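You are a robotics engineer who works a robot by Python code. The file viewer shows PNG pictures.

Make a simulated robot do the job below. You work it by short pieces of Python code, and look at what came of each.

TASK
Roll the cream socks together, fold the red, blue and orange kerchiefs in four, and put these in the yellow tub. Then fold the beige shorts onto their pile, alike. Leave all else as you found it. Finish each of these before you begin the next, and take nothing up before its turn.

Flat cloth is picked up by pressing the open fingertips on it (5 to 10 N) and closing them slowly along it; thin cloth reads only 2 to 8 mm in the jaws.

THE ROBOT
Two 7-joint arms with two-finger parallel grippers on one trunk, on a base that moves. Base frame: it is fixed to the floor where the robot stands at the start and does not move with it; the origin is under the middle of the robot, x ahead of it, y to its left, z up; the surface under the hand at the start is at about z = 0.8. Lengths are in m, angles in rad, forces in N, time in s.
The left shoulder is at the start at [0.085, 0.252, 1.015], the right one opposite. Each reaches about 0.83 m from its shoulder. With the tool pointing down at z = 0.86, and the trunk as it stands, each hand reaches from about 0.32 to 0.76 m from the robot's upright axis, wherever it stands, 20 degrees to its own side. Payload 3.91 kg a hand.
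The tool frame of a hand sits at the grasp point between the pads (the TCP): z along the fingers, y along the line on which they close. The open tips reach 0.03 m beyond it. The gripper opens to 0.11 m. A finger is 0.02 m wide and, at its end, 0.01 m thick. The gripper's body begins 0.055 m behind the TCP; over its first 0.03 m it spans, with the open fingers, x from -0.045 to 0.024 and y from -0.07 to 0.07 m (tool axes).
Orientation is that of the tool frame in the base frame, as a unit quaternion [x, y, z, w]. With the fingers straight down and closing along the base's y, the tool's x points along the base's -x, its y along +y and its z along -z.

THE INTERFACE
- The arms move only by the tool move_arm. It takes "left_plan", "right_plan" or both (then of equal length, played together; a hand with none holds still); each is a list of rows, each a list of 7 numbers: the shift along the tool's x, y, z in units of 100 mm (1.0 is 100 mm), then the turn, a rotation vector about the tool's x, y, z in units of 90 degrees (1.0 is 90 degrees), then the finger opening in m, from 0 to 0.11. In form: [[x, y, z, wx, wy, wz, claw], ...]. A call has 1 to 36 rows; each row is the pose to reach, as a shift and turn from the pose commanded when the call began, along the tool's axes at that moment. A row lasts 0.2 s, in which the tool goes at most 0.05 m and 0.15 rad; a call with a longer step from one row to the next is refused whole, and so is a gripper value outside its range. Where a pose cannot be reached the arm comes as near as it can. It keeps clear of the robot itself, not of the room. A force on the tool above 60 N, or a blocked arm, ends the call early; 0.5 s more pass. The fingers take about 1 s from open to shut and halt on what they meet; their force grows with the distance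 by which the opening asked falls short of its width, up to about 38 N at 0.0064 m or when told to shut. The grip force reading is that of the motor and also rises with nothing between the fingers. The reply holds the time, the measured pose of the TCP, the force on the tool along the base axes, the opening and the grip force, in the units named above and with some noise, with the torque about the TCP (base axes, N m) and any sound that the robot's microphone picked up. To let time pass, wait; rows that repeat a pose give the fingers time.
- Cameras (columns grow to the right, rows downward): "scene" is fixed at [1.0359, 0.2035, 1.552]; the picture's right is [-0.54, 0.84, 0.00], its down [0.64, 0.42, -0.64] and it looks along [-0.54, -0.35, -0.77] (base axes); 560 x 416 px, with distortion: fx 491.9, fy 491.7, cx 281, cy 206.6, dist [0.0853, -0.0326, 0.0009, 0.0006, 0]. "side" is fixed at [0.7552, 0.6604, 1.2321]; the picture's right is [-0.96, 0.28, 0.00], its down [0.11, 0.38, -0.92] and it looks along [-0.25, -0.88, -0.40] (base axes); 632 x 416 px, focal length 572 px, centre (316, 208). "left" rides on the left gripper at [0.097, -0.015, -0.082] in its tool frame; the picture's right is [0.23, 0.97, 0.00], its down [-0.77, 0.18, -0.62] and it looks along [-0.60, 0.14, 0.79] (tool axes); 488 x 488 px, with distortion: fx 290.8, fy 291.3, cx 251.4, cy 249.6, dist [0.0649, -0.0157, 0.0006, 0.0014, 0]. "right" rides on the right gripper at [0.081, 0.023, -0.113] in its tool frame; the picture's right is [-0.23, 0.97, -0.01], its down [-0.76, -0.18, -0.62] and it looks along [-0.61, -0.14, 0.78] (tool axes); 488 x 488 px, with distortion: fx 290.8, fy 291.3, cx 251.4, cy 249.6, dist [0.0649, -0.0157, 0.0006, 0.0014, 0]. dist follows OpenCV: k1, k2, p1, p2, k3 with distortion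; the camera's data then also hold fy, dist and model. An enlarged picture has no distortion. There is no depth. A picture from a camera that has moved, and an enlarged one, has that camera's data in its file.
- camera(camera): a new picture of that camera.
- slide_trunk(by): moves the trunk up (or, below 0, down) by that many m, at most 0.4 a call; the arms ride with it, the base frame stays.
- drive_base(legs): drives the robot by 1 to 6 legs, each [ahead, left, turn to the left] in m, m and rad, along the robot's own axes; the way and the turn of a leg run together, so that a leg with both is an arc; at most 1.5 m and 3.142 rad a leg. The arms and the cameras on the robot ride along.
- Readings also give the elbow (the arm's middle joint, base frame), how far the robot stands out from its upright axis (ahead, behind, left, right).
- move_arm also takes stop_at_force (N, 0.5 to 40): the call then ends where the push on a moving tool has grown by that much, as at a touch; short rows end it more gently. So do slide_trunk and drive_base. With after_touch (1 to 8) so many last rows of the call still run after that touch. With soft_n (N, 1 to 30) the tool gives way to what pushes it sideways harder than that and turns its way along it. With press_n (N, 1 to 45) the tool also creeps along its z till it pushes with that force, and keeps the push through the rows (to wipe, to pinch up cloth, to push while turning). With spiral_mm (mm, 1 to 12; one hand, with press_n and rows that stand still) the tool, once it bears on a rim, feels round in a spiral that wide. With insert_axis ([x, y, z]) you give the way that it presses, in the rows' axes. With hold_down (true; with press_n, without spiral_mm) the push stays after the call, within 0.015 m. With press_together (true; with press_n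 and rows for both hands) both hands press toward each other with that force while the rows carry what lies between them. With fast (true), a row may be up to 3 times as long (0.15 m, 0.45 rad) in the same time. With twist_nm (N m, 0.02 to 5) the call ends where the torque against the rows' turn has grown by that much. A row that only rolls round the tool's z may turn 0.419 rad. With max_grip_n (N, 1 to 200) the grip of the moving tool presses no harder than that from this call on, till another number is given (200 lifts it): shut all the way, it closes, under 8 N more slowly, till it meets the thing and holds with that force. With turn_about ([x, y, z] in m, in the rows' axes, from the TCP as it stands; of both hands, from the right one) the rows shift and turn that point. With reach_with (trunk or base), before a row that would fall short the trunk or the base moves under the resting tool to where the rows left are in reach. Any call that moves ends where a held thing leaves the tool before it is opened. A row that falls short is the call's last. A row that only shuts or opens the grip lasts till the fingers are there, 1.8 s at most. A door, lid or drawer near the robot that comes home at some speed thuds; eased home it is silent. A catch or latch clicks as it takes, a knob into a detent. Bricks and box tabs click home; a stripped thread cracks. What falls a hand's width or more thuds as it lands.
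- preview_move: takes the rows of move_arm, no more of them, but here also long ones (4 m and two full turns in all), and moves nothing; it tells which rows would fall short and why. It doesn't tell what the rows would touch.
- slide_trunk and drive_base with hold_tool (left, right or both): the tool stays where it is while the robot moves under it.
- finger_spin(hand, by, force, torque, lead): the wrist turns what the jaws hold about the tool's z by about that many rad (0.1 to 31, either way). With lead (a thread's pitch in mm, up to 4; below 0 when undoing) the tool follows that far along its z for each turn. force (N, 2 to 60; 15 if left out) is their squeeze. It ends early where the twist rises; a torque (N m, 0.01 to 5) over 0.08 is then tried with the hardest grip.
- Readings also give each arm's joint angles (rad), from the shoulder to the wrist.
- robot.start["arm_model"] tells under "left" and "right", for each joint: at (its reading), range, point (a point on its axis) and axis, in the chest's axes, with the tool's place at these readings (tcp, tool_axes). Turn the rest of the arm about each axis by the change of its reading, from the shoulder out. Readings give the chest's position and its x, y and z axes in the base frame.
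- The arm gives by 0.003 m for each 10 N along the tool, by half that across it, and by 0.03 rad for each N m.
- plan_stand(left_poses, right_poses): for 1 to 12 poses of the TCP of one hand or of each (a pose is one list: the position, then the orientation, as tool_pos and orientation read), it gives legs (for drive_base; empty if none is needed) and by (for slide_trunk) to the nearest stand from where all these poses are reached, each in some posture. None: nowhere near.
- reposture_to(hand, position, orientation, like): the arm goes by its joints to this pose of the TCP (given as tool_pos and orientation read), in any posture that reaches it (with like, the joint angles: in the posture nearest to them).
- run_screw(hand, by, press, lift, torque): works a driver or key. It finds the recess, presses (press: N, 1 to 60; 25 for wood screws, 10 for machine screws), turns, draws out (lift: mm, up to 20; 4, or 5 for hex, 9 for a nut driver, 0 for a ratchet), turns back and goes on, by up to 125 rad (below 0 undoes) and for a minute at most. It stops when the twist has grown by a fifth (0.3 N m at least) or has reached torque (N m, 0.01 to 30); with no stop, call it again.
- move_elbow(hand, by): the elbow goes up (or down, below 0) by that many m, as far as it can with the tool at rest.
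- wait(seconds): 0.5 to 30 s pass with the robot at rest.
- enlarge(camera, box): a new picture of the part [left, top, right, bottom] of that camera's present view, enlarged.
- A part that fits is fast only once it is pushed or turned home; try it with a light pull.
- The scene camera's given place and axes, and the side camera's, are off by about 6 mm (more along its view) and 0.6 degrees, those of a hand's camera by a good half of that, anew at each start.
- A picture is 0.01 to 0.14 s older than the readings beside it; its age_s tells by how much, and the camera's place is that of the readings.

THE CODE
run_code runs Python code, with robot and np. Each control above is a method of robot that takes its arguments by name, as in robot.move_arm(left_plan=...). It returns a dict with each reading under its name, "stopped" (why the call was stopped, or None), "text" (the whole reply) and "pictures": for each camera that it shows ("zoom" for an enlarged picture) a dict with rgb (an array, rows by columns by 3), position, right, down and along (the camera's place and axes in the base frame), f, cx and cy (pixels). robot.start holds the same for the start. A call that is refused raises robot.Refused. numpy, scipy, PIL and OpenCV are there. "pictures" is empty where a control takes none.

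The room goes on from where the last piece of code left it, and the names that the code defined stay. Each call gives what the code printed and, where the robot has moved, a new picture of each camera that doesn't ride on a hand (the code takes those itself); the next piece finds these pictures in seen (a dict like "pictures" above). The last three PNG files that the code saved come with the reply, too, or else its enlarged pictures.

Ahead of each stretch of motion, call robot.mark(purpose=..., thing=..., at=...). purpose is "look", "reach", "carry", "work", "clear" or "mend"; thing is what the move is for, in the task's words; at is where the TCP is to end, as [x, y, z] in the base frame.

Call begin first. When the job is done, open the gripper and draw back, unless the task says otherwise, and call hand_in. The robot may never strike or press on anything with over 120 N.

Request:
begin()

```text
The code runs in /workdir/runs/start0.
time: 0.0
left_tool_pos: [0.3965, 0.1669, 1.044]
left_orientation: [0.002, 1.0, -0.003, 0.003]
left_ft_force: [0.0, 0.0, 0.0]
left_wrist_torque: [0.0, 0.0, 0.0]
left_opening: 0.11
left_gripper_force: 0.0
left_joint angles: [2.405, 0.67, -1.101, 2.032, -1.112, 2.007, -1.637]
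left_elbow: [0.352, 0.4379, 1.09]
right_tool_pos: [0.3282, -0.1583, 1.0418]
right_orientation: [-0.001, 1.0, -0.003, -0.001]
right_ft_force: [0.0, 0.0, 0.0]
right_wrist_torque: [0.0, 0.0, 0.0]
right_opening: 0.11
right_gripper_force: 0.1
right_joint angles: [2.377, 0.63, -0.974, 2.218, -0.963, 2.011, -1.367]
right_elbow: [0.3599, -0.4281, 1.0869]
trunk travel left (down, up): [-0.275, 0.239]
robot x, y, heading: [-0.0007, -0.0022, 0.001]
stands out: [0.45, 0.32, 0.51, 0.5]
chest position: [0.0685, -0.0001, 1.0267]
chest axes: [[0.82, 0.0, -0.5723], [0.0, 1.0, 0.0], [0.5723, 0.0, 0.82]]
at 0 s; pictures: scene, side
```

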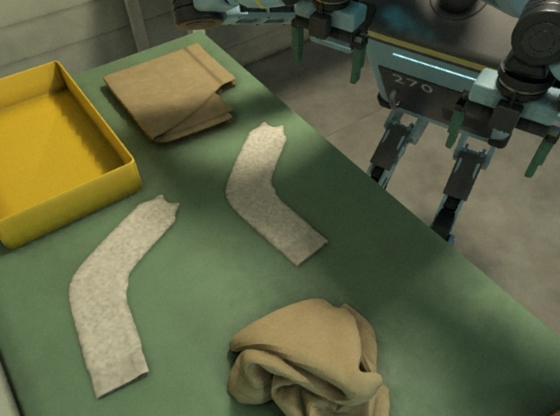

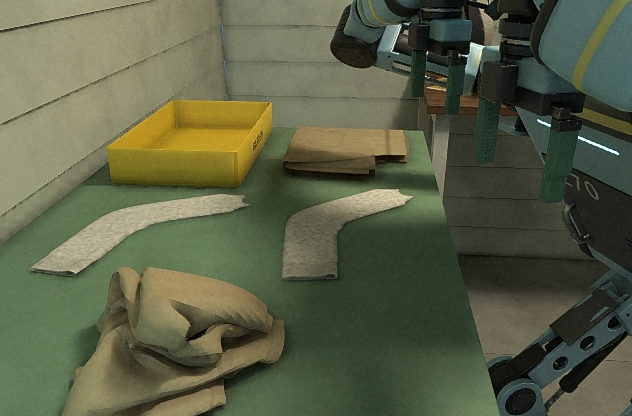

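```python
from PIL import Image
import os
print(os.getcwd())
print(robot.start.keys())
print(robot.start['text'])
for c in ['left','right']:
    r=robot.camera(camera=c)
    p=r['pictures'][c]
    print({k:v for k,v in p.items() if k!='rgb'})
    Image.fromarray(p['rgb']).resize((976,976),Image.LANCZOS).save(f'{c}.png')
print(robot.start['arm_model'])
print({k:v for k,v in robot.start['pictures']['scene'].items() if k!='rgb'})
print({k:v for k,v in robot.start['pictures']['side'].items() if k!='rgb'})
```

```text
/workdir/runs/start0
dict_keys(['stopped', 'text', 'time', 'left_tool_pos', 'left_orientation', 'left_ft_force', 'left_wrist_torque', 'left_opening', 'left_gripper_force', 'left_joint angles', 'left_elbow', 'right_tool_pos', 'right_orientation', 'right_ft_force', 'right_wrist_torque', 'right_opening', 'right_gripper_force', 'right_joint angles', 'right_elbow', 'trunk travel left (down, up)', 'robot x, y, heading', 'stands out', 'chest position', 'chest axes', 'pictures', 'arm_model'])
time: 0.0
left_tool_pos: [0.3965, 0.1669, 1.044]
left_orientation: [0.002, 1.0, -0.003, 0.003]
left_ft_force: [0.0, 0.0, 0.0]
left_wrist_torque: [0.0, 0.0, 0.0]
left_opening: 0.11
left_gripper_force: 0.0
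left_joint angles: [2.405, 0.67, -1.101, 2.032, -1.112, 2.007, -1.637]
left_elbow: [0.352, 0.4379, 1.09]
right_tool_pos: [0.3282, -0.1583, 1.0418]
right_orientation: [-0.001, 1.0, -0.003, -0.001]
right_ft_force: [0.0, 0.0, 0.0]
right_wrist_torque: [0.0, 0.0, 0.0]
right_opening: 0.11
right_gripper_force: 0.1
right_joint angles: [2.377, 0.63, -0.974, 2.218, -0.963, 2.011, -1.367]
right_elbow: [0.3599, -0.4281, 1.0869]
trunk travel left (down, up): [-0.275, 0.239]
robot x, y, heading: [-0.0007, -0.0022, 0.001]
stands out: [0.45, 0.32, 0.51, 0.5]
chest position: [0.0685, -0.0001, 1.0267]
chest axes: [[0.82, 0.0, -0.5723], [0.0, 1.0, 0.0], [0.5723, 0.0, 0.82]]
{'position': array([0.2987, 0.1524, 1.1257]), 'right': array([-0.2269,  0.9739, -0.0076]), 'down': array([0.7621, 0.1824, 0.6213]), 'along': array([ 0.6065,  0.1352, -0.7835]), 'f': 290.8, 'cx': 251.4, 'cy': 249.6, 'fy': 291.3, 'dist': array([ 0.0649, -0.0157,  0.0006,  0.0014,  0.    ]), 'model': 'radial', 'age_s': 0.039}
{'position': array([ 0.2478, -0.1347,  1.1542]), 'right': array([2.247e-01, 9.744e-01, 6.000e-04]), 'down': array([ 0.7621, -0.1761,  0.623 ]), 'along': array([ 0.6072, -0.1395, -0.7822]), 'f': 290.8, 'cx': 251.4, 'cy': 249.6, 'fy': 291.3, 'dist': array([ 0.0649, -0.0157,  0.0006,  0.0014,  0.    ]), 'model': 'radial', 'age_s': 0.05}
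{'left': {'at': [2.40437, 0.66986, -1.10043, 2.03174, -1.11125, 2.008, -1.6366], 'range': [[-1.15192, 2.96706], [-0.40143, 2.56563], [-2.56563, 2.56563], [0.03491, 2.51327], [-2.86234, 2.86234], [-2.00713, 2.00713], [-3.00197, 3.00197]], 'point': [[0.02, 0.182, 0.0], [0.02, 0.252, 0.0], [0.0726, 0.314, 0.0579], [0.1965, 0.4376, 0.2146], [0.1913, 0.3563, 0.2772], [0.1491, 0.1679, 0.3569], [0.181, 0.1676, 0.3121]], 'axis': [[0.0, -1.0, 0.0], [-0.7404, 0.0, 0.6722], [-0.5269, -0.6208, -0.5804], [0.8491, -0.3552, -0.3909], [0.2017, 0.9021, -0.3816], [0.8141, 0.0621, 0.5773], [-0.5787, 0.0051, 0.8155]], 'slides': [False, False, False, False, False, False, False], 'tcp': [0.2591, 0.1669, 0.202], 'tool_axes': [[-0.8155, 0.0036, -0.5787], [0.0059, 1.0, -0.002], [0.5787, -0.0051, -0.8155]]}, 'right': {'at': [2.37661, 0.63006, -0.9732, 2.21831, -0.9629, 2.00975, -1.36624], 'range': [[-1.15192, 2.96706], [-0.40143, 2.56563], [-2.56563, 2.56563], [0.03491, 2.51327], [-2.86234, 2.86234], [-2.00713, 2.00713], [-3.00197, 3.00197]], 'point': [[0.02, -0.182, 0.0], [0.02, -0.252, 0.0], [0.0759, -0.3108, 0.0582], [0.2042, -0.428, 0.2162], [0.1778, -0.3427, 0.2671], [0.0958, -0.1572, 0.3171], [0.1272, -0.1575, 0.272]], 'axis': [[0.0, -1.0, 0.0], [0.7214, 0.0, -0.6925], [0.5596, -0.5891, 0.5829], [-0.8259, -0.4546, 0.3334], [-0.3922, 0.8882, 0.2394], [-0.8042, -0.2047, -0.558], [0.571, -0.0051, -0.821]], 'slides': [False, False, False, False, False, False, False], 'tcp': [0.2043, -0.1582, 0.1611], 'tool_axes': [[-0.821, -0.0016, -0.571], [0.0016, 1.0, -0.0051], [0.571, -0.0051, -0.821]]}}
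{'position': array([1.0359, 0.2035, 1.552 ]), 'right': array([-0.5445,  0.8387,  0.    ]), 'down': array([ 0.6422,  0.4169, -0.6432]), 'along': array([-0.5395, -0.3503, -0.7657]), 'f': 491.9, 'cx': 281.0, 'cy': 206.6, 'fy': 491.7, 'dist': array([ 0.0853, -0.0326,  0.0009,  0.0006,  0.    ]), 'model': 'radial', 'age_s': 0.083}
{'position': array([0.7552, 0.6604, 1.2321]), 'right': array([-0.9613,  0.2756,  0.    ]), 'down': array([ 0.1097,  0.3828, -0.9173]), 'along': array([-0.2528, -0.8818, -0.3983]), 'f': 571.5, 'cx': 316.0, 'cy': 208.0, 'age_s': 0.116}
at 0 s; pictures: left.png, right.png
```

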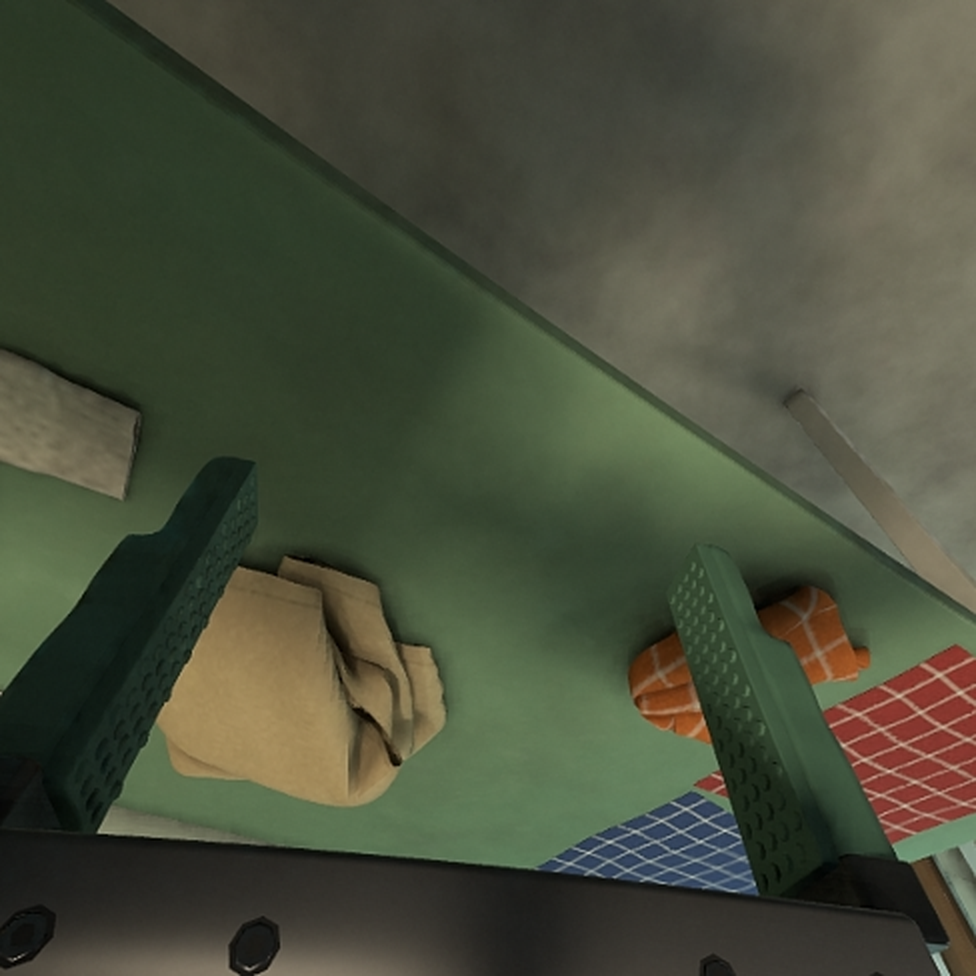

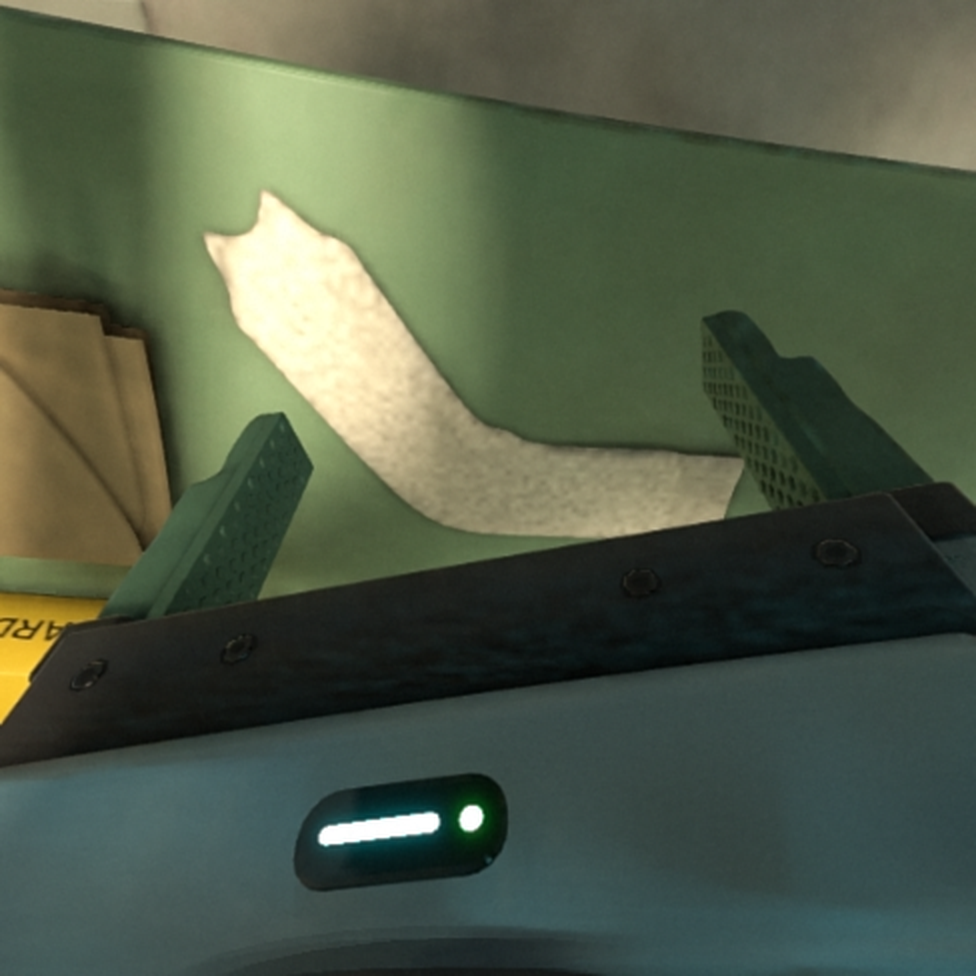

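```python
import cv2, numpy as np
from scipy.spatial.transform import Rotation as Rot
from PIL import Image, ImageDraw
def camK(p):
    K=np.array([[p['f'],0,p['cx']],[0,p.get('fy',p['f']),p['cy']],[0,0,1.]])
    d=np.array(p.get('dist',np.zeros(5)),float) if p.get('dist',None) is not None else np.zeros(5)
    R=np.array([p['right'],p['down'],p['along']],float)
    return K,d,R,np.array(p['position'],float)
def ray(p,uv):
    K,d,R,c=camK(p)
    n=cv2.undistortPoints(np.array(uv,float).reshape(-1,1,2),K,d).reshape(-1,2)
    v=np.c_[n,np.ones(len(n))]@R
    return c,v/np.linalg.norm(v,axis=1,keepdims=True)
def bp(p,uv,z=0.8):
    c,v=ray(p,uv)
    t=(z-c[2])/v[:,2]
    return c+v*t[:,None]
def proj(p,X):
    K,d,R,c=camK(p)
    Xc=(np.array(X,float).reshape(-1,3)-c)@R.T
    x=Xc[:,0]/Xc[:,2]; y=Xc[:,1]/Xc[:,2]
    r2=x*x+y*y
    k=1+d[0]*r2+d[1]*r2*r2+d[4]*r2**3
    xd=x*k+2*d[2]*x*y+d[3]*(r2+2*x*x); yd=y*k+d[2]*(r2+2*y*y)+2*d[3]*x*y
    uv=np.c_[K[0,0]*xd+K[0,2],K[1,1]*yd+K[1,2]]
    uv[(Xc[:,2]<=0.01)|(r2>2.2)]=-1e4
    return uv
def tri(p1,uv1,p2,uv2):
    c1,v1=ray(p1,[uv1]);c2,v2=ray(p2,[uv2]);v1=v1[0];v2=v2[0]
    A=np.c_[v1,-v2];t=np.linalg.lstsq(A,c2-c1,rcond=None)[0]
    a=c1+v1*t[0];b=c2+v2*t[1]
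    return (a+b)/2,np.linalg.norm(a-b)
def ortho(p,xr,yr,z=0.8,res=0.001,grid=0.05,name=None,gain=1.0):
    # picture: up = +x, left = +y
    xs=np.arange(xr[1],xr[0],-res); ys=np.arange(yr[1],yr[0],-res)
    Y,X=np.meshgrid(ys,xs)
    uv=proj(p,np.c_[X.ravel(),Y.ravel(),np.full(X.size,z)]).astype(np.float32)
    im=cv2.remap(p['rgb'],uv[:,0].reshape(X.shape),uv[:,1].reshape(X.shape),cv2.INTER_CUBIC)
    im=np.clip(im.astype(float)*gain,0,255).astype(np.uint8)
    raw=im.copy()
    if grid:
        ov=im.copy()
        gx=np.arange(np.ceil(xr[0]/grid-1e-6)*grid,xr[1]+1e-9,grid); gy=np.arange(np.ceil(yr[0]/grid-1e-6)*grid,yr[1]+1e-9,grid)
        for x in gx:
            r=int(round((xr[1]-x)/res)); cv2.line(ov,(0,r),(im.shape[1],r),(255,255,255),1)
        for y in gy:
            c=int(round((yr[1]-y)/res)); cv2.line(ov,(c,0),(c,im.shape[0]),(255,255,255),1)
        im=cv2.addWeighted(ov,0.3,im,0.7,0)
        for x in gx:
            r=int(round((xr[1]-x)/res)); cv2.putText(im,f'{x:.2f}',(2,r-2),cv2.FONT_HERSHEY_SIMPLEX,0.4,(0,255,255),1)
        for y in gy:
            c=int(round((yr[1]-y)/res)); cv2.putText(im,f'{y:.2f}',(c+2,12),cv2.FONT_HERSHEY_SIMPLEX,0.4,(255,120,255),1)
    if name: Image.fromarray(im).save(name)
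    return raw
def shot(c): return robot.camera(camera=c)['pictures'][c]
def zoom(c,box,name=None):
    p=robot.enlarge(camera=c,box=box)['pictures']['zoom']
    if name: Image.fromarray(p['rgb']).save(name)
    return p
P0={c:shot(c) for c in ['scene','side','left','right']}
ortho(P0['scene'],(0.2,1.1),(-0.7,0.5),name='a.png')
ortho(P0['side'],(0.2,1.1),(-0.7,0.5),name='b.png')
ortho(P0['left'],(0.2,1.1),(-0.1,1.3),name='c.png',res=0.0012)
```

```text
at 0 s; pictures: a.png, b.png, c.png
```

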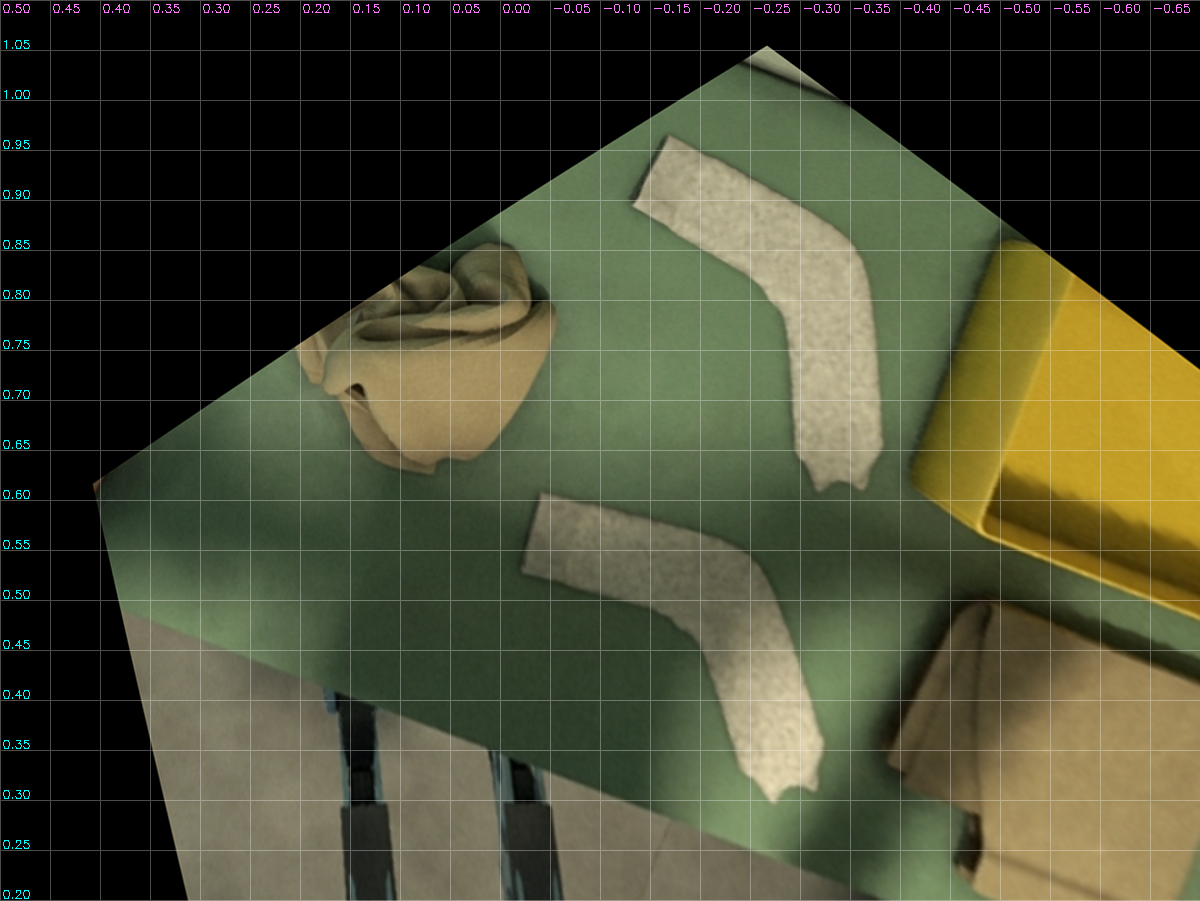

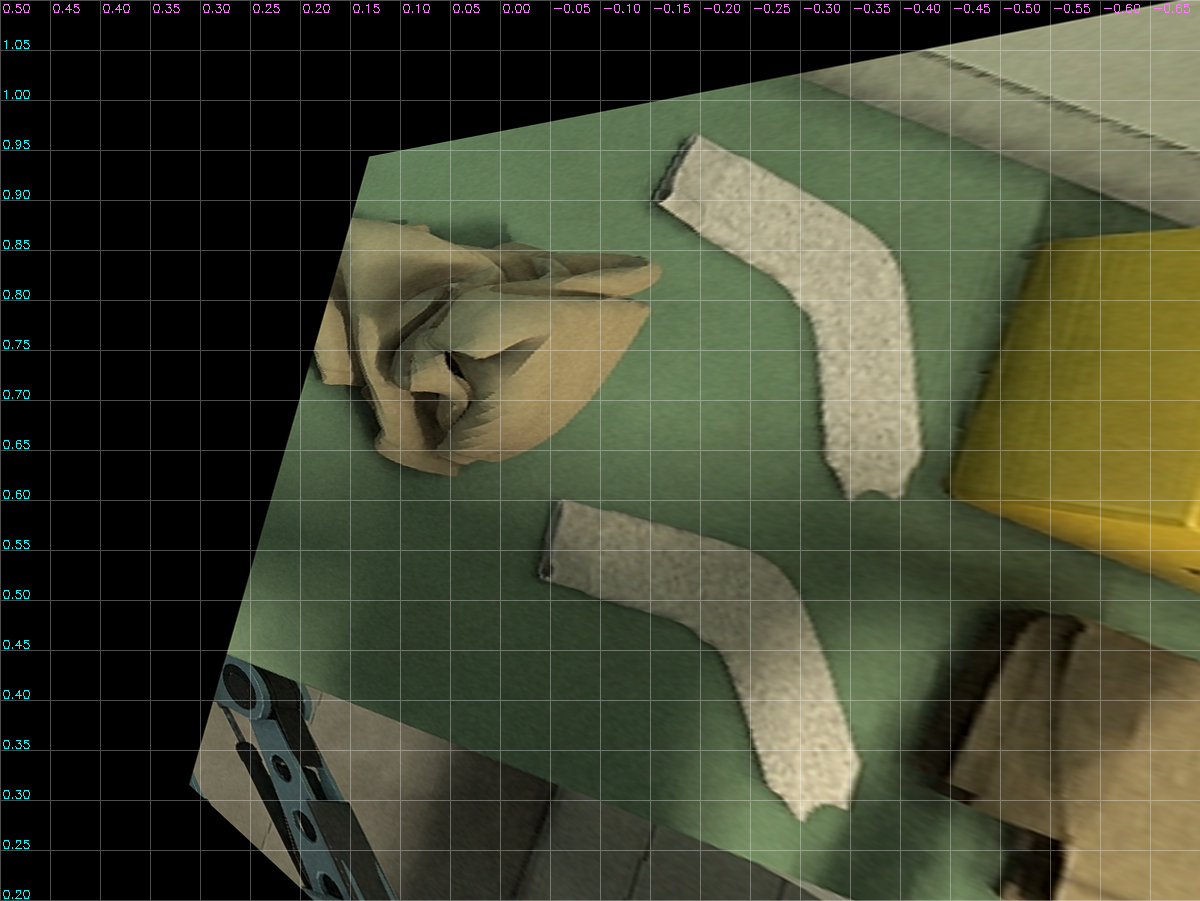

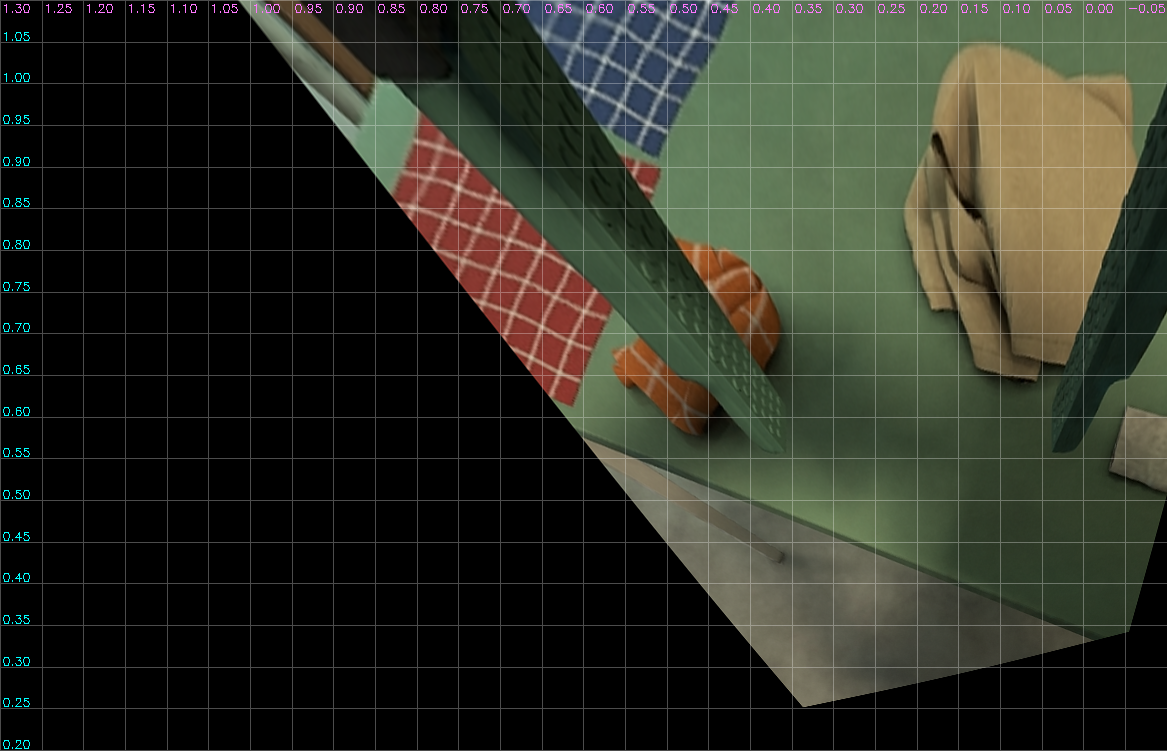

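```python
z1=zoom('scene',[90,30,250,160],'a.png'); print(z1['rgb'].shape, {k:v for k,v in z1.items() if k!='rgb'})
z2=zoom('side',[265,105,425,200],'b.png')
z3=zoom('scene',[50,110,350,410],'c.png')
```

```text
(414, 560, 3) {'position': array([1.0359, 0.2035, 1.552 ]), 'right': array([-0.5445,  0.8387,  0.    ]), 'down': array([ 0.6422,  0.4169, -0.6432]), 'along': array([-0.5395, -0.3503, -0.7657]), 'f': 1578.5, 'cx': 632.2, 'cy': 561.6, 'age_s': 0.083}
at 0 s; pictures: a.png, b.png, c.png
```

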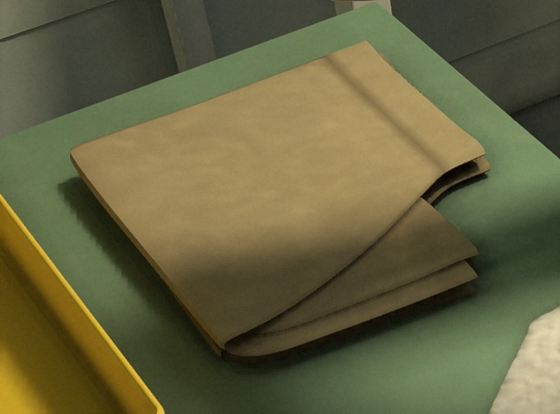

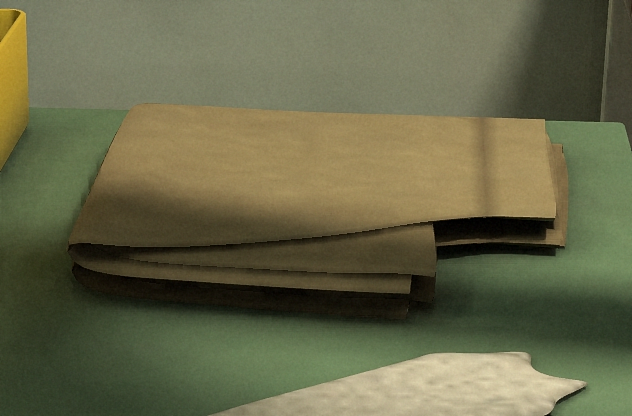

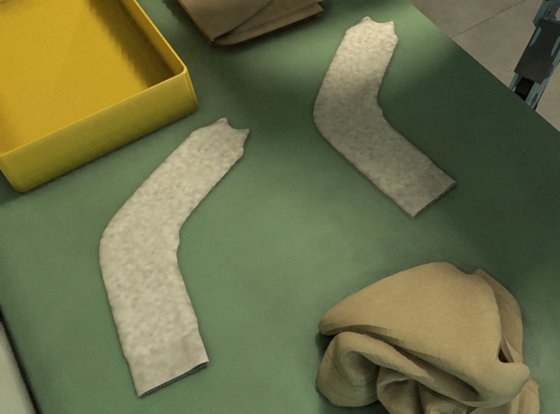

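```python
def up(p,name,s=2,gain=1.0,box=None):
    im=np.clip(p['rgb'].astype(float)*gain,0,255).astype(np.uint8)
    if box: im=im[box[1]:box[3],box[0]:box[2]]
    Image.fromarray(im).resize((im.shape[1]*s,im.shape[0]*s),Image.LANCZOS).save(name)
up(P0['scene'],'a.png',gain=1.4); up(P0['side'],'b.png',gain=1.4)
pairs={'Acuff1':((327,242),(337,278)),'Acuff2':((298,265),(281,278)),'Atoe1':((283,125),(413,197)),'Btoe':((180,203),(249,204)),'Bcuff1':((148,372),(76,275)),'Bcuff2':((97,398),(29,269))}
for k,(a,b) in pairs.items(): print(k,tri(P0['scene'],a,P0['side'],b))
print('scene-right',tri(P0['scene'],(283,125),P0['right'],(132,95.5)),tri(P0['scene'],(327,242),P0['right'],(372,229)))
print('scene-left',tri(P0['scene'],(327,242),P0['left'],(70.5,205)),tri(P0['scene'],(298,265),P0['left'],(62,249.5)))
print('edge right cam',bp(P0['right'],[(70,20),(250,52),(480,88)]))
print('edge left cam',bp(P0['left'],[(50,5),(250,153),(480,310)]))
print('edge scene',bp(P0['scene'],[(205,33),(400,203),(556,338)]))
print('leg floor',bp(P0['left'],[(397,200)],z=0))
help(robot.plan_stand)
print([m for m in dir(robot) if not m.startswith('_')])
```

```text
Acuff1 (array([ 0.53234491, -0.01921173,  0.80858022]), np.float64(0.008827639219248897))
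Acuff2 (array([ 0.60976305, -0.03596833,  0.81303399]), np.float64(0.005230406691772401))
Atoe1 (array([ 0.29888569, -0.26687315,  0.80971064]), np.float64(0.010289631704028648))
Btoe (array([ 0.61084846, -0.30735524,  0.81528397]), np.float64(0.010669968009551133))
Bcuff1 (array([ 0.89463961, -0.12800486,  0.81151431]), np.float64(0.008234838559301735))
Bcuff2 (array([ 0.96238185, -0.16312453,  0.81307634]), np.float64(0.00805219230916116))
scene-right (array([ 0.28781288, -0.27792145,  0.79135094]), np.float64(0.002457085249080362)) (array([ 0.52860825, -0.01927278,  0.79662141]), np.float64(0.005192887001151997))
scene-left (array([ 0.53196927, -0.02364417,  0.80242931]), np.float64(0.0072644789066036615)) (array([ 0.60653025, -0.04230296,  0.8053515 ]), np.float64(0.009044458035658568))
edge right cam [[ 0.21868716 -0.30140623  0.8       ]
 [ 0.2778252  -0.14301066  0.8       ]
 [ 0.36591602  0.08361604  0.8       ]]
edge left cam [[ 0.33598836 -0.01485054  0.8       ]
 [ 0.4161856   0.17556433  0.8       ]
 [ 0.586018    0.59778633  0.8       ]]
edge scene [[ 0.08980527 -0.66420396  0.8       ]
 [ 0.36862186  0.05376667  0.8       ]
 [ 0.49670369  0.37602513  0.8       ]]
leg floor [[0.76258067 0.88935201 0.        ]]
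Help on function call in module __main__:

call(**given)

['Refused', 'start']
at 0 s; pictures: a.png, b.png
```

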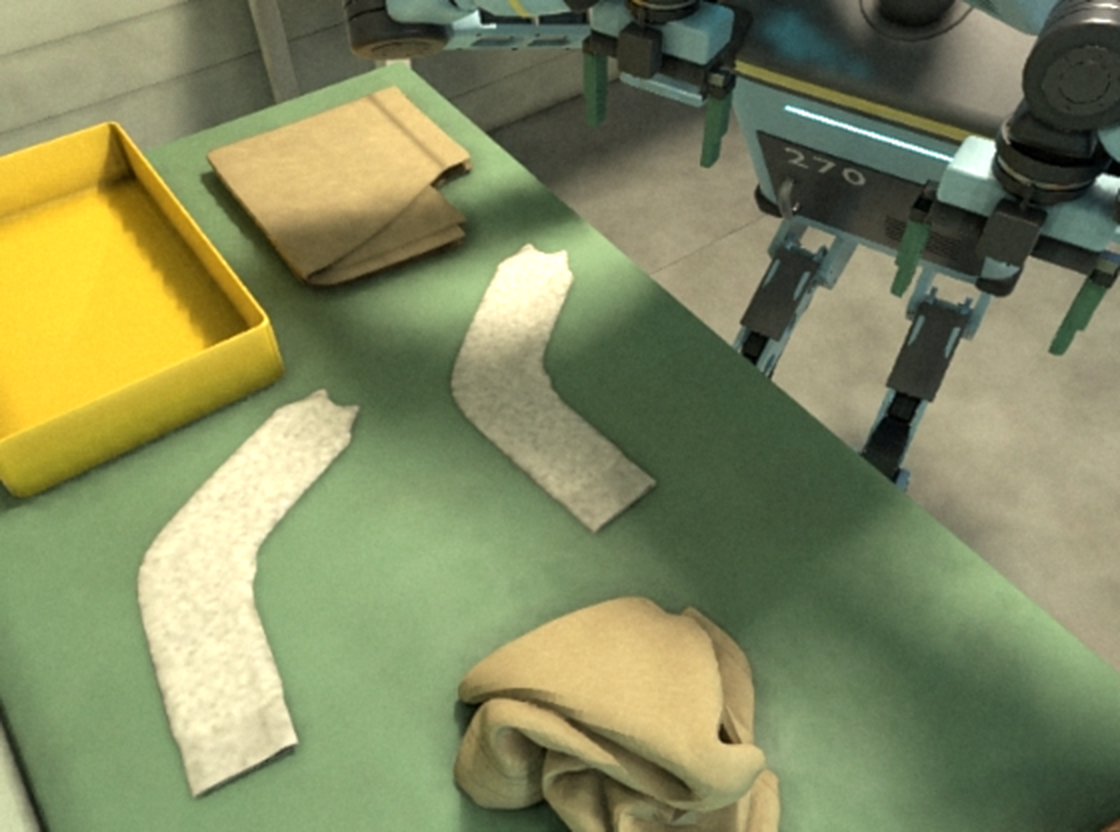

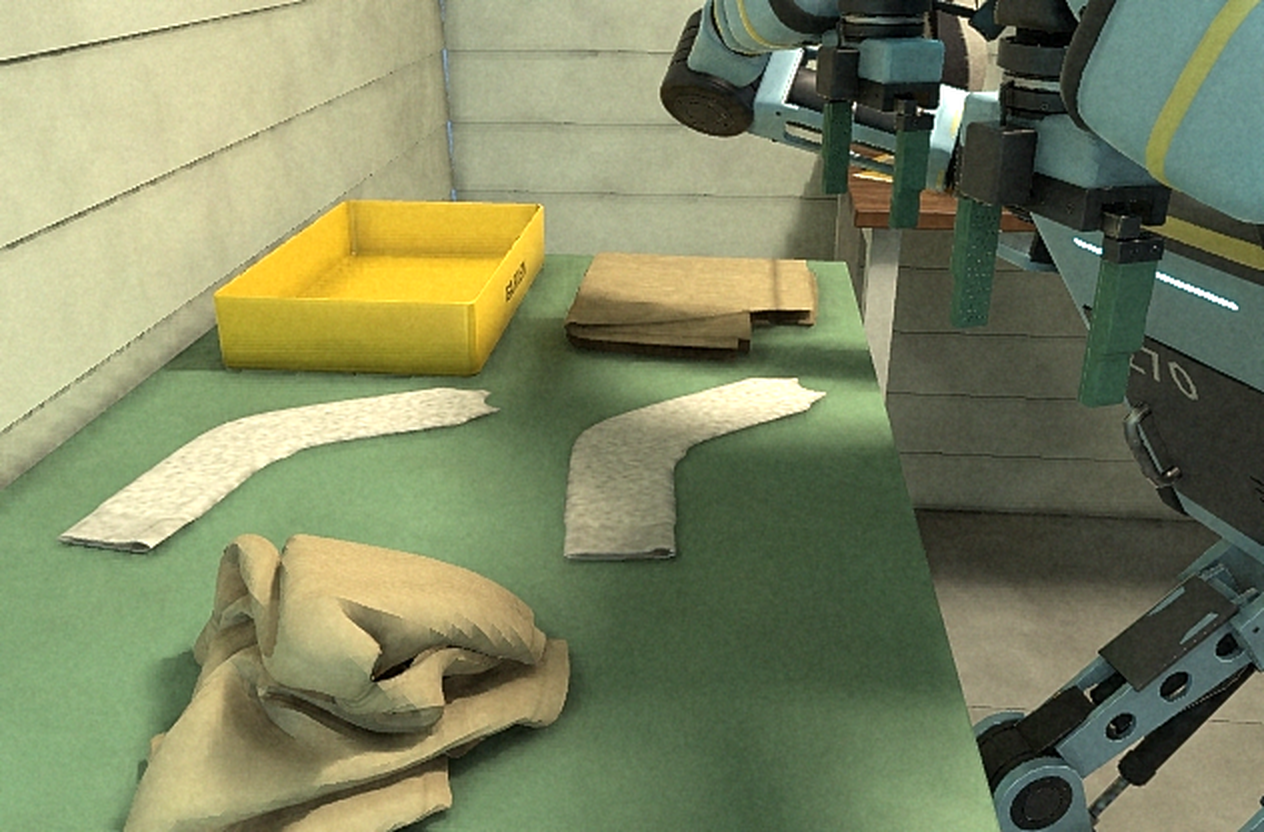

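```python
TH=-0.3735
RT=Rot.from_euler('z',TH); RTm=RT.as_matrix()
def T2B(p): return np.array(p,float)@RTm.T
def B2T(p): return np.array(p,float)@RTm
def toT(p):
    q=dict(p)
    for k in ['position','right','down','along']: q[k]=B2T(p[k])
    return q
def shotT(c): return toT(shot(c))
def zoomT(c,box,name=None): return toT(zoom(c,box,name))
T0={c:toT(P0[c]) for c in P0}
def onY(p,uv,y):
    c,v=ray(p,uv); t=(y-c[1])/v[:,1]; return c+v*t[:,None]
print('knee',onY(P0['side'],[(520,400),(495,400),(575,240),(565,200),(600,270),(550,328),(500,357)],0.08))
print('chest',tri(P0['scene'],(393,97),P0['side'],(575,222)))
ortho(T0['scene'],(0.25,1.1),(-0.65,0.65),z=0.805,name='a.png',gain=1.2)
ortho(T0['left'],(0.25,1.15),(0.1,1.25),z=0.80,name='b.png',gain=1.2)
RD=Rot.from_quat([0,1,0,0])
def ori(yaw=0,tilt=0,tdir=0):
    # table-frame orientation: tool down, turned by yaw (deg); fingers lean by tilt (deg) towards heading tdir (deg)
    R=Rot.from_euler('z',yaw,degrees=True)*RD
    ax=np.array([np.sin(np.radians(tdir)),-np.cos(np.radians(tdir)),0])
    return Rot.from_rotvec(ax*np.radians(tilt))*R
print(ori(0,30,0).apply([0,0,1]),ori(0,30,90).apply([0,0,1]))
def poseB(p,R): return list(T2B(p))+list((RT*R).as_quat())
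r=robot.plan_stand(left_poses=[poseB((0.92,0.17,0.83),ori(0)),poseB((0.55,0.14,0.83),ori(0))],right_poses=[poseB((0.72,-0.08,0.83),ori(-60)),poseB((0.41,-0.15,0.83),ori(-50))])
print(r)
```

```text
knee [[0.2596521  0.08       0.60591465]
 [0.30520953 0.08       0.61723505]
 [0.21674657 0.08       0.87724455]
 [0.24585641 0.08       0.94044803]
 [0.16218207 0.08       0.82128625]
 [0.22976438 0.08       0.73402489]
 [0.30838831 0.08       0.69842332]]
chest (array([ 0.05856218, -0.1025237 ,  0.79987008]), np.float64(0.00835883904765341))
[ 0.5        0.        -0.8660254] [ 3.06161700e-17  5.00000000e-01 -8.66025404e-01]
{'stopped': None, 'text': 'legs: [[0.225, -0.225, 0.0], [0.0, 0.0, -0.524]]\nby: 0.2', 'legs': [[0.225, -0.225, 0.0], [0.0, 0.0, -0.524]], 'by': 0.2, 'pictures': {}}
at 0 s; pictures: scene, side, a.png, b.png
```

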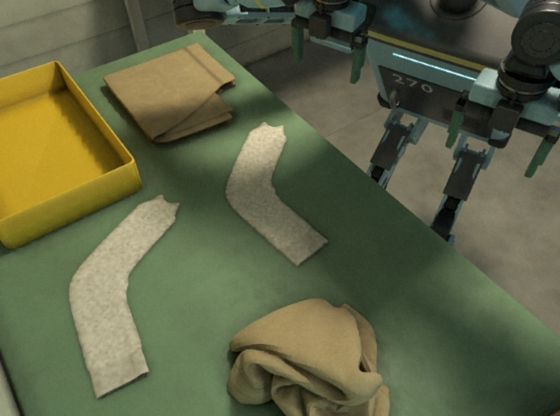

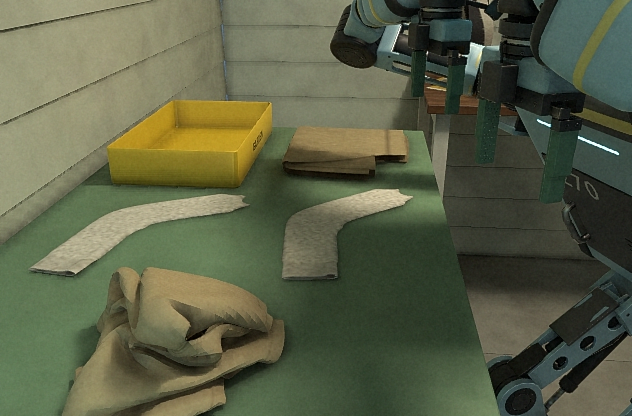

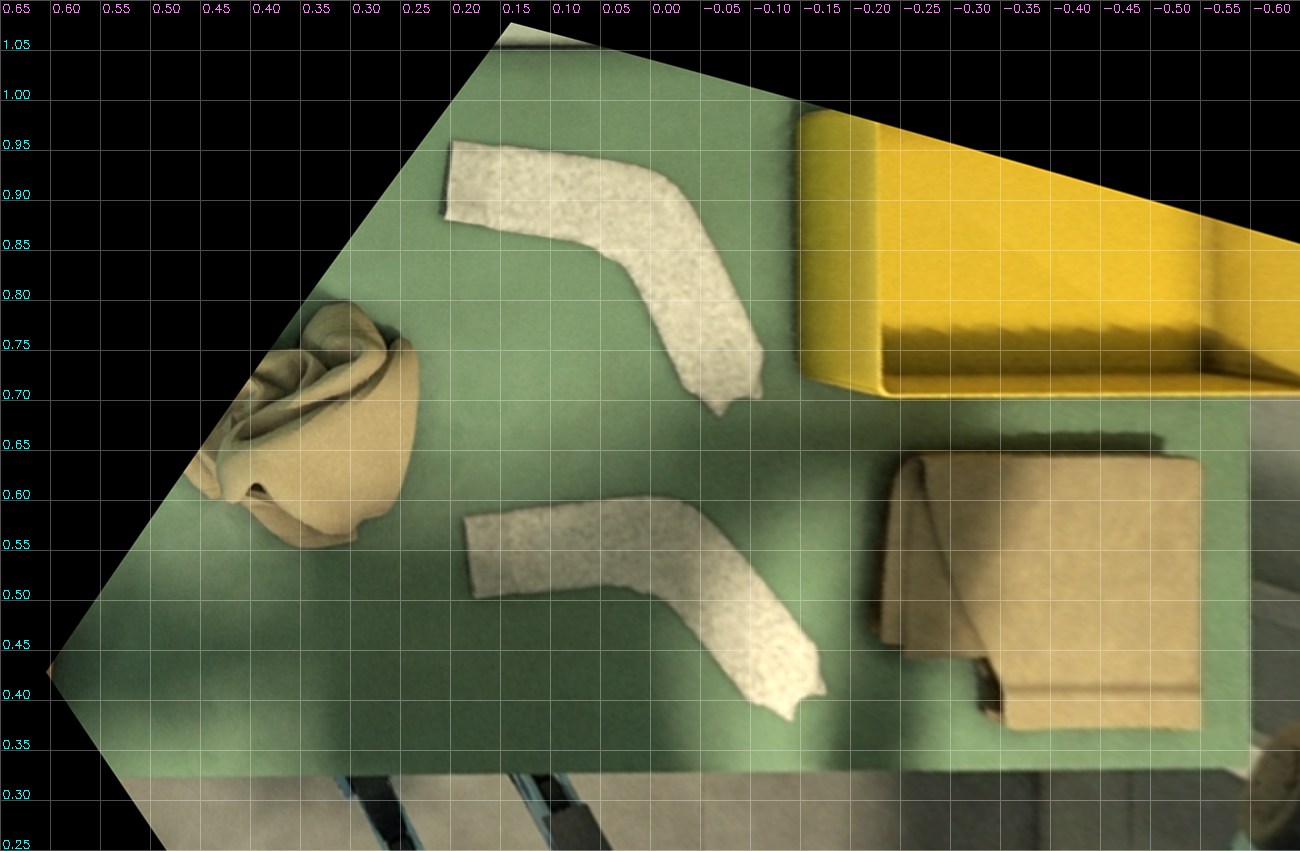

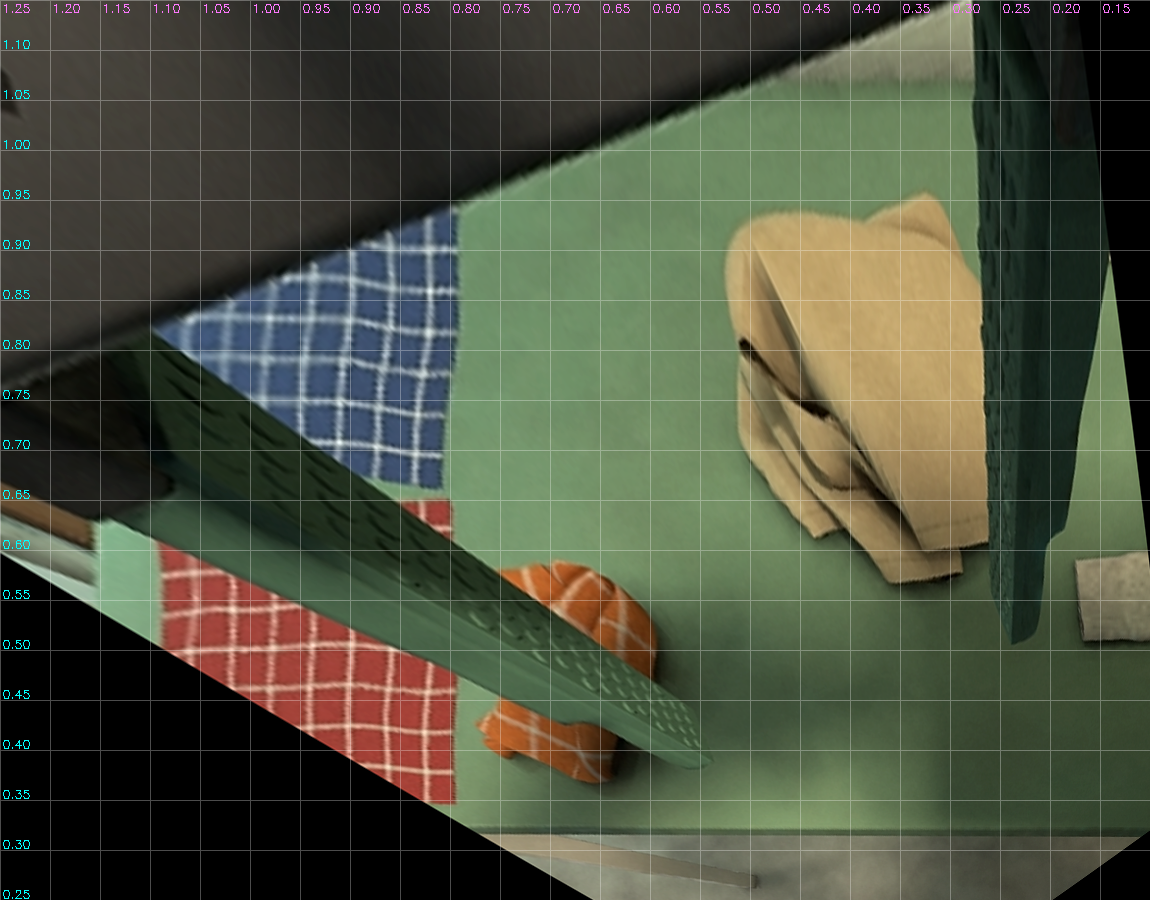

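```python
za=zoom('scene',[350,80,510,260],'a.png'); zb=zoom('side',[470,230,632,416],'b.png')
for a in [(466,199),(446,196),(389,170),(371,165),(447,238),(377,180)]:
    for b in [(563,345),(550,327),(520,400),(500,368)]:
        X,e=tri(P0['scene'],a,P0['side'],b)
        if e<0.03: print(a,b,X.round(3),round(e,3))
r=robot.preview_move(left_plan=[[-3.0,0,2.1,0,0,0,0.05],[-3.5,0,2.1,0,0,0,0.05],[-3.9,0,2.1,0,0,0,0.05],[-4.5,0,2.1,0,0,0,0.05]])
print(r)
```

```text
(466, 199) (563, 345) [0.269 0.157 0.773] 0.012
(466, 199) (550, 327) [0.299 0.159 0.806] 0.007
(446, 196) (563, 345) [0.234 0.115 0.73 ] 0.0
(446, 196) (550, 327) [0.267 0.119 0.768] 0.004
(389, 170) (563, 345) [ 0.056 -0.071  0.558] 0.002
(389, 170) (550, 327) [ 0.112 -0.054  0.618] 0.008
(371, 165) (563, 345) [-0.012 -0.146  0.485] 0.012
(371, 165) (550, 327) [ 0.053 -0.123  0.556] 0.018
(447, 238) (520, 400) [0.321 0.157 0.694] 0.014
(447, 238) (500, 368) [0.366 0.16  0.756] 0.004
{'stopped': None, 'text': 'left hand would fall short: row 2, 3, 4 (row 2: the arm is stretched; short by 0.025 m and 0.0 rad; no clear posture reaches the last pose from here; it does with the base 0.2 m ahead and 0.0 to the left; with reach_with the robot looks for a place from which the rows are in reach)', 'left hand would fall short': 'row 2, 3, 4 (row 2: the arm is stretched; short by 0.025 m and 0.0 rad; no clear posture reaches the last pose from here; it does with the base 0.2 m ahead and 0.0 to the left; with reach_with the robot looks for a place from which the rows are in reach)', 'pictures': {}}
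at 0 s; pictures: scene, side, a.png, b.png
```

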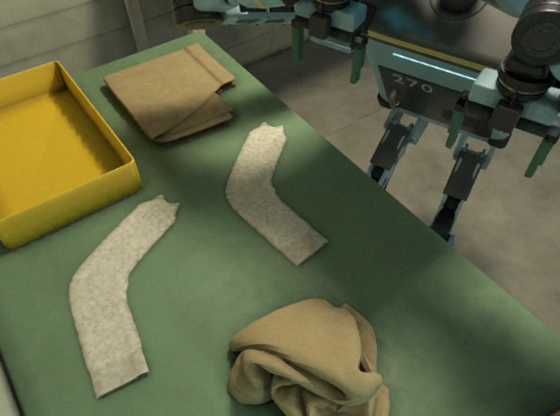

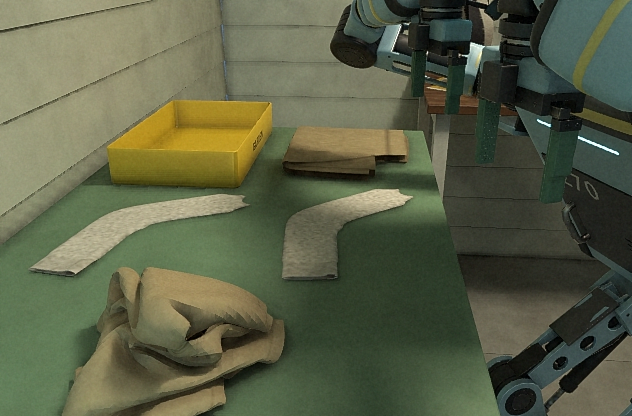

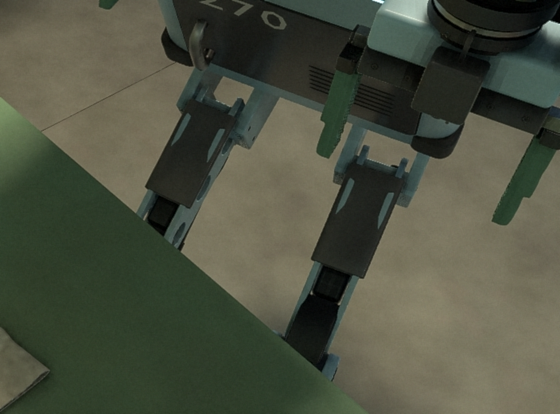

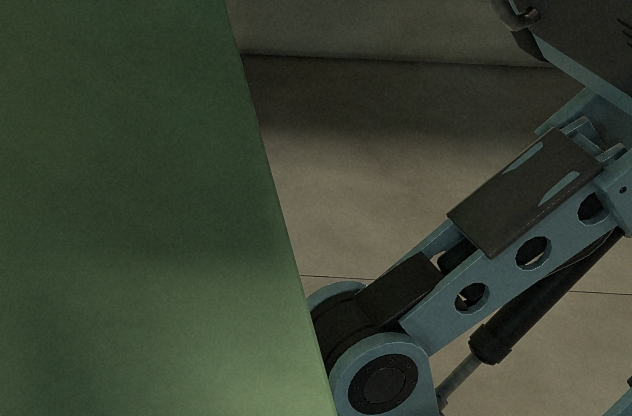

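```python
from scipy.optimize import least_squares
AM=robot.start['arm_model']
def rod(a,t):
    a=np.array(a)/np.linalg.norm(a); K=np.array([[0,-a[2],a[1]],[a[2],0,-a[0]],[-a[1],a[0],0]])
    return np.eye(3)+np.sin(t)*K+(1-np.cos(t))*K@K
def fk(h,q,full=False):
    m=AM[h]; R=np.eye(3); t=np.zeros(3); pts=[]; axs=[]
    for i in range(7):
        p=np.array(m['point'][i]); pts.append(R@p+t); axs.append(R@np.array(m['axis'][i]))
        Ri=rod(m['axis'][i],q[i]-m['at'][i]); t=t+R@(p-Ri@p); R=R@Ri
    P=R@np.array(m['tcp'])+t; M=R@np.array(m['tool_axes']).T
    return (P,M,np.array(pts),np.array(axs)) if full else (P,M)
CP=np.array(robot.start['chest position']); CA=np.array(robot.start['chest axes']).T
for h in ['left','right']:
    P,M,pts,_=fk(h,robot.start[h+'_joint angles'],True); print(CP+CA@P,(CP+pts@CA.T).round(3))
def ik(h,p,R,q0,cp=None,ca=None,it=80):
    # p,R in the robot's own frame
    cp=CP if cp is None else cp; ca=CA if ca is None else ca
    pc=ca.T@(np.array(p)-cp); Mc=ca.T@R.as_matrix(); rg=np.array(AM[h]['range']); q=np.array(q0,float)
    for k in range(it):
        P,M,pts,axs=fk(h,q,True)
        e=np.r_[pc-P,0.3*Rot.from_matrix(Mc@M.T).as_rotvec()]
        if np.linalg.norm(e)<3e-4: break
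        J=np.vstack([np.cross(axs,P-pts).T,0.3*axs.T]); free=np.ones(7,bool)
        for _ in range(3):
            Jf=J*free; dq=Jf.T@np.linalg.solve(Jf@Jf.T+1e-4*np.eye(6),e)
            bad=((q<=rg[:,0]+1e-6)&(dq<0))|((q>=rg[:,1]-1e-6)&(dq>0))
            if not (bad&free).any(): break
            free&=~bad
        dq*=min(1,0.3/max(1e-9,np.abs(dq).max())); q=np.clip(q+dq,rg[:,0],rg[:,1])
    return q,np.linalg.norm(e),cp+ca@pts[3]
q0={h:np.array(robot.start[h+'_joint angles']) for h in ['left','right']}
def tiltrange(h,x,y,s,yaw):
    q,e,el=ik(h,(x,y,0.83),ori(yaw),q0[h])
    if e>2e-3: return None
    out=[]
    for sg in (1,-1):
        qq=q.copy(); best=0
        for t in range(10,71,10):
            R=ori(yaw,sg*t,s); tip=np.array([x,y,0.81]); p=tip-R.apply([0,0,0.03])
            qq,e,el=ik(h,p,R,qq)
            if e>2e-3 or el[2]<0.89: break
            best=t
        out.append(best)
    return out
for s in (40,90):
  for h in ('right','left'):
    print('roll heading',s,h,'(fingers lean forward, backward)')
    for x in (0.6,0.5,0.4,0.3):
        print(x,[tiltrange(h,x,y,s,s-90) for y in (0.3,0.2,0.1,0,-0.1,-0.2,-0.3)])
```

```text
[0.3966669  0.16667677 1.04408165] [[0.085 0.182 1.015]
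 [0.085 0.252 1.015]
 [0.161 0.314 1.033]
 [0.352 0.438 1.09 ]
 [0.384 0.356 1.145]
 [0.395 0.168 1.234]
 [0.395 0.167 1.179]]
[ 0.32835344 -0.15851414  1.04184723] [[ 0.085 -0.182  1.015]
 [ 0.085 -0.252  1.015]
 [ 0.164 -0.311  1.031]
 [ 0.36  -0.428  1.087]
 [ 0.367 -0.343  1.144]
 [ 0.329 -0.157  1.232]
 [ 0.329 -0.158  1.177]]
roll heading 40 right (fingers lean forward, backward)
0.6 [None, None, [60, 0], [60, 10], [50, 30], [70, 40], [70, 40]]
0.5 [None, None, [60, 20], [60, 40], [60, 50], [70, 50], [70, 60]]
0.4 [None, [70, 0], [60, 30], [40, 50], [20, 60], [20, 70], [30, 70]]
0.3 [None, [60, 0], [60, 50], [20, 70], [0, 70], None, None]
roll heading 40 left (fingers lean forward, backward)
0.6 [None, None, None, [70, 0], None, None, None]
0.5 [None, [70, 10], [70, 30], [70, 40], [50, 40], None, None]
0.4 [[20, 0], [70, 40], [70, 50], [60, 40], [40, 40], [0, 50], None]
0.3 [None, None, [60, 50], [40, 40], [20, 40], [0, 40], None]
roll heading 90 right (fingers lean forward, backward)
0.6 [None, None, [40, 0], [40, 30], [40, 60], [50, 70], [60, 70]]
0.5 [None, None, [40, 20], [40, 50], [40, 70], [60, 70], [60, 70]]
0.4 [None, [50, 0], [40, 30], [40, 50], [60, 70], [70, 70], [60, 70]]
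0.3 [None, [50, 0], [50, 20], [30, 50], [0, 70], None, None]
roll heading 90 left (fingers lean forward, backward)
0.6 [[70, 60], [70, 60], [60, 50], [30, 50], [0, 50], None, None]
0.5 [[70, 60], [70, 70], [70, 50], [50, 40], [20, 40], None, None]
0.4 [[70, 60], [70, 70], [70, 70], [50, 50], [30, 50], [0, 50], None]
0.3 [None, None, [70, 0], [50, 30], [20, 50], [0, 50], None]
at 0 s; pictures: none, as the robot has not moved
```

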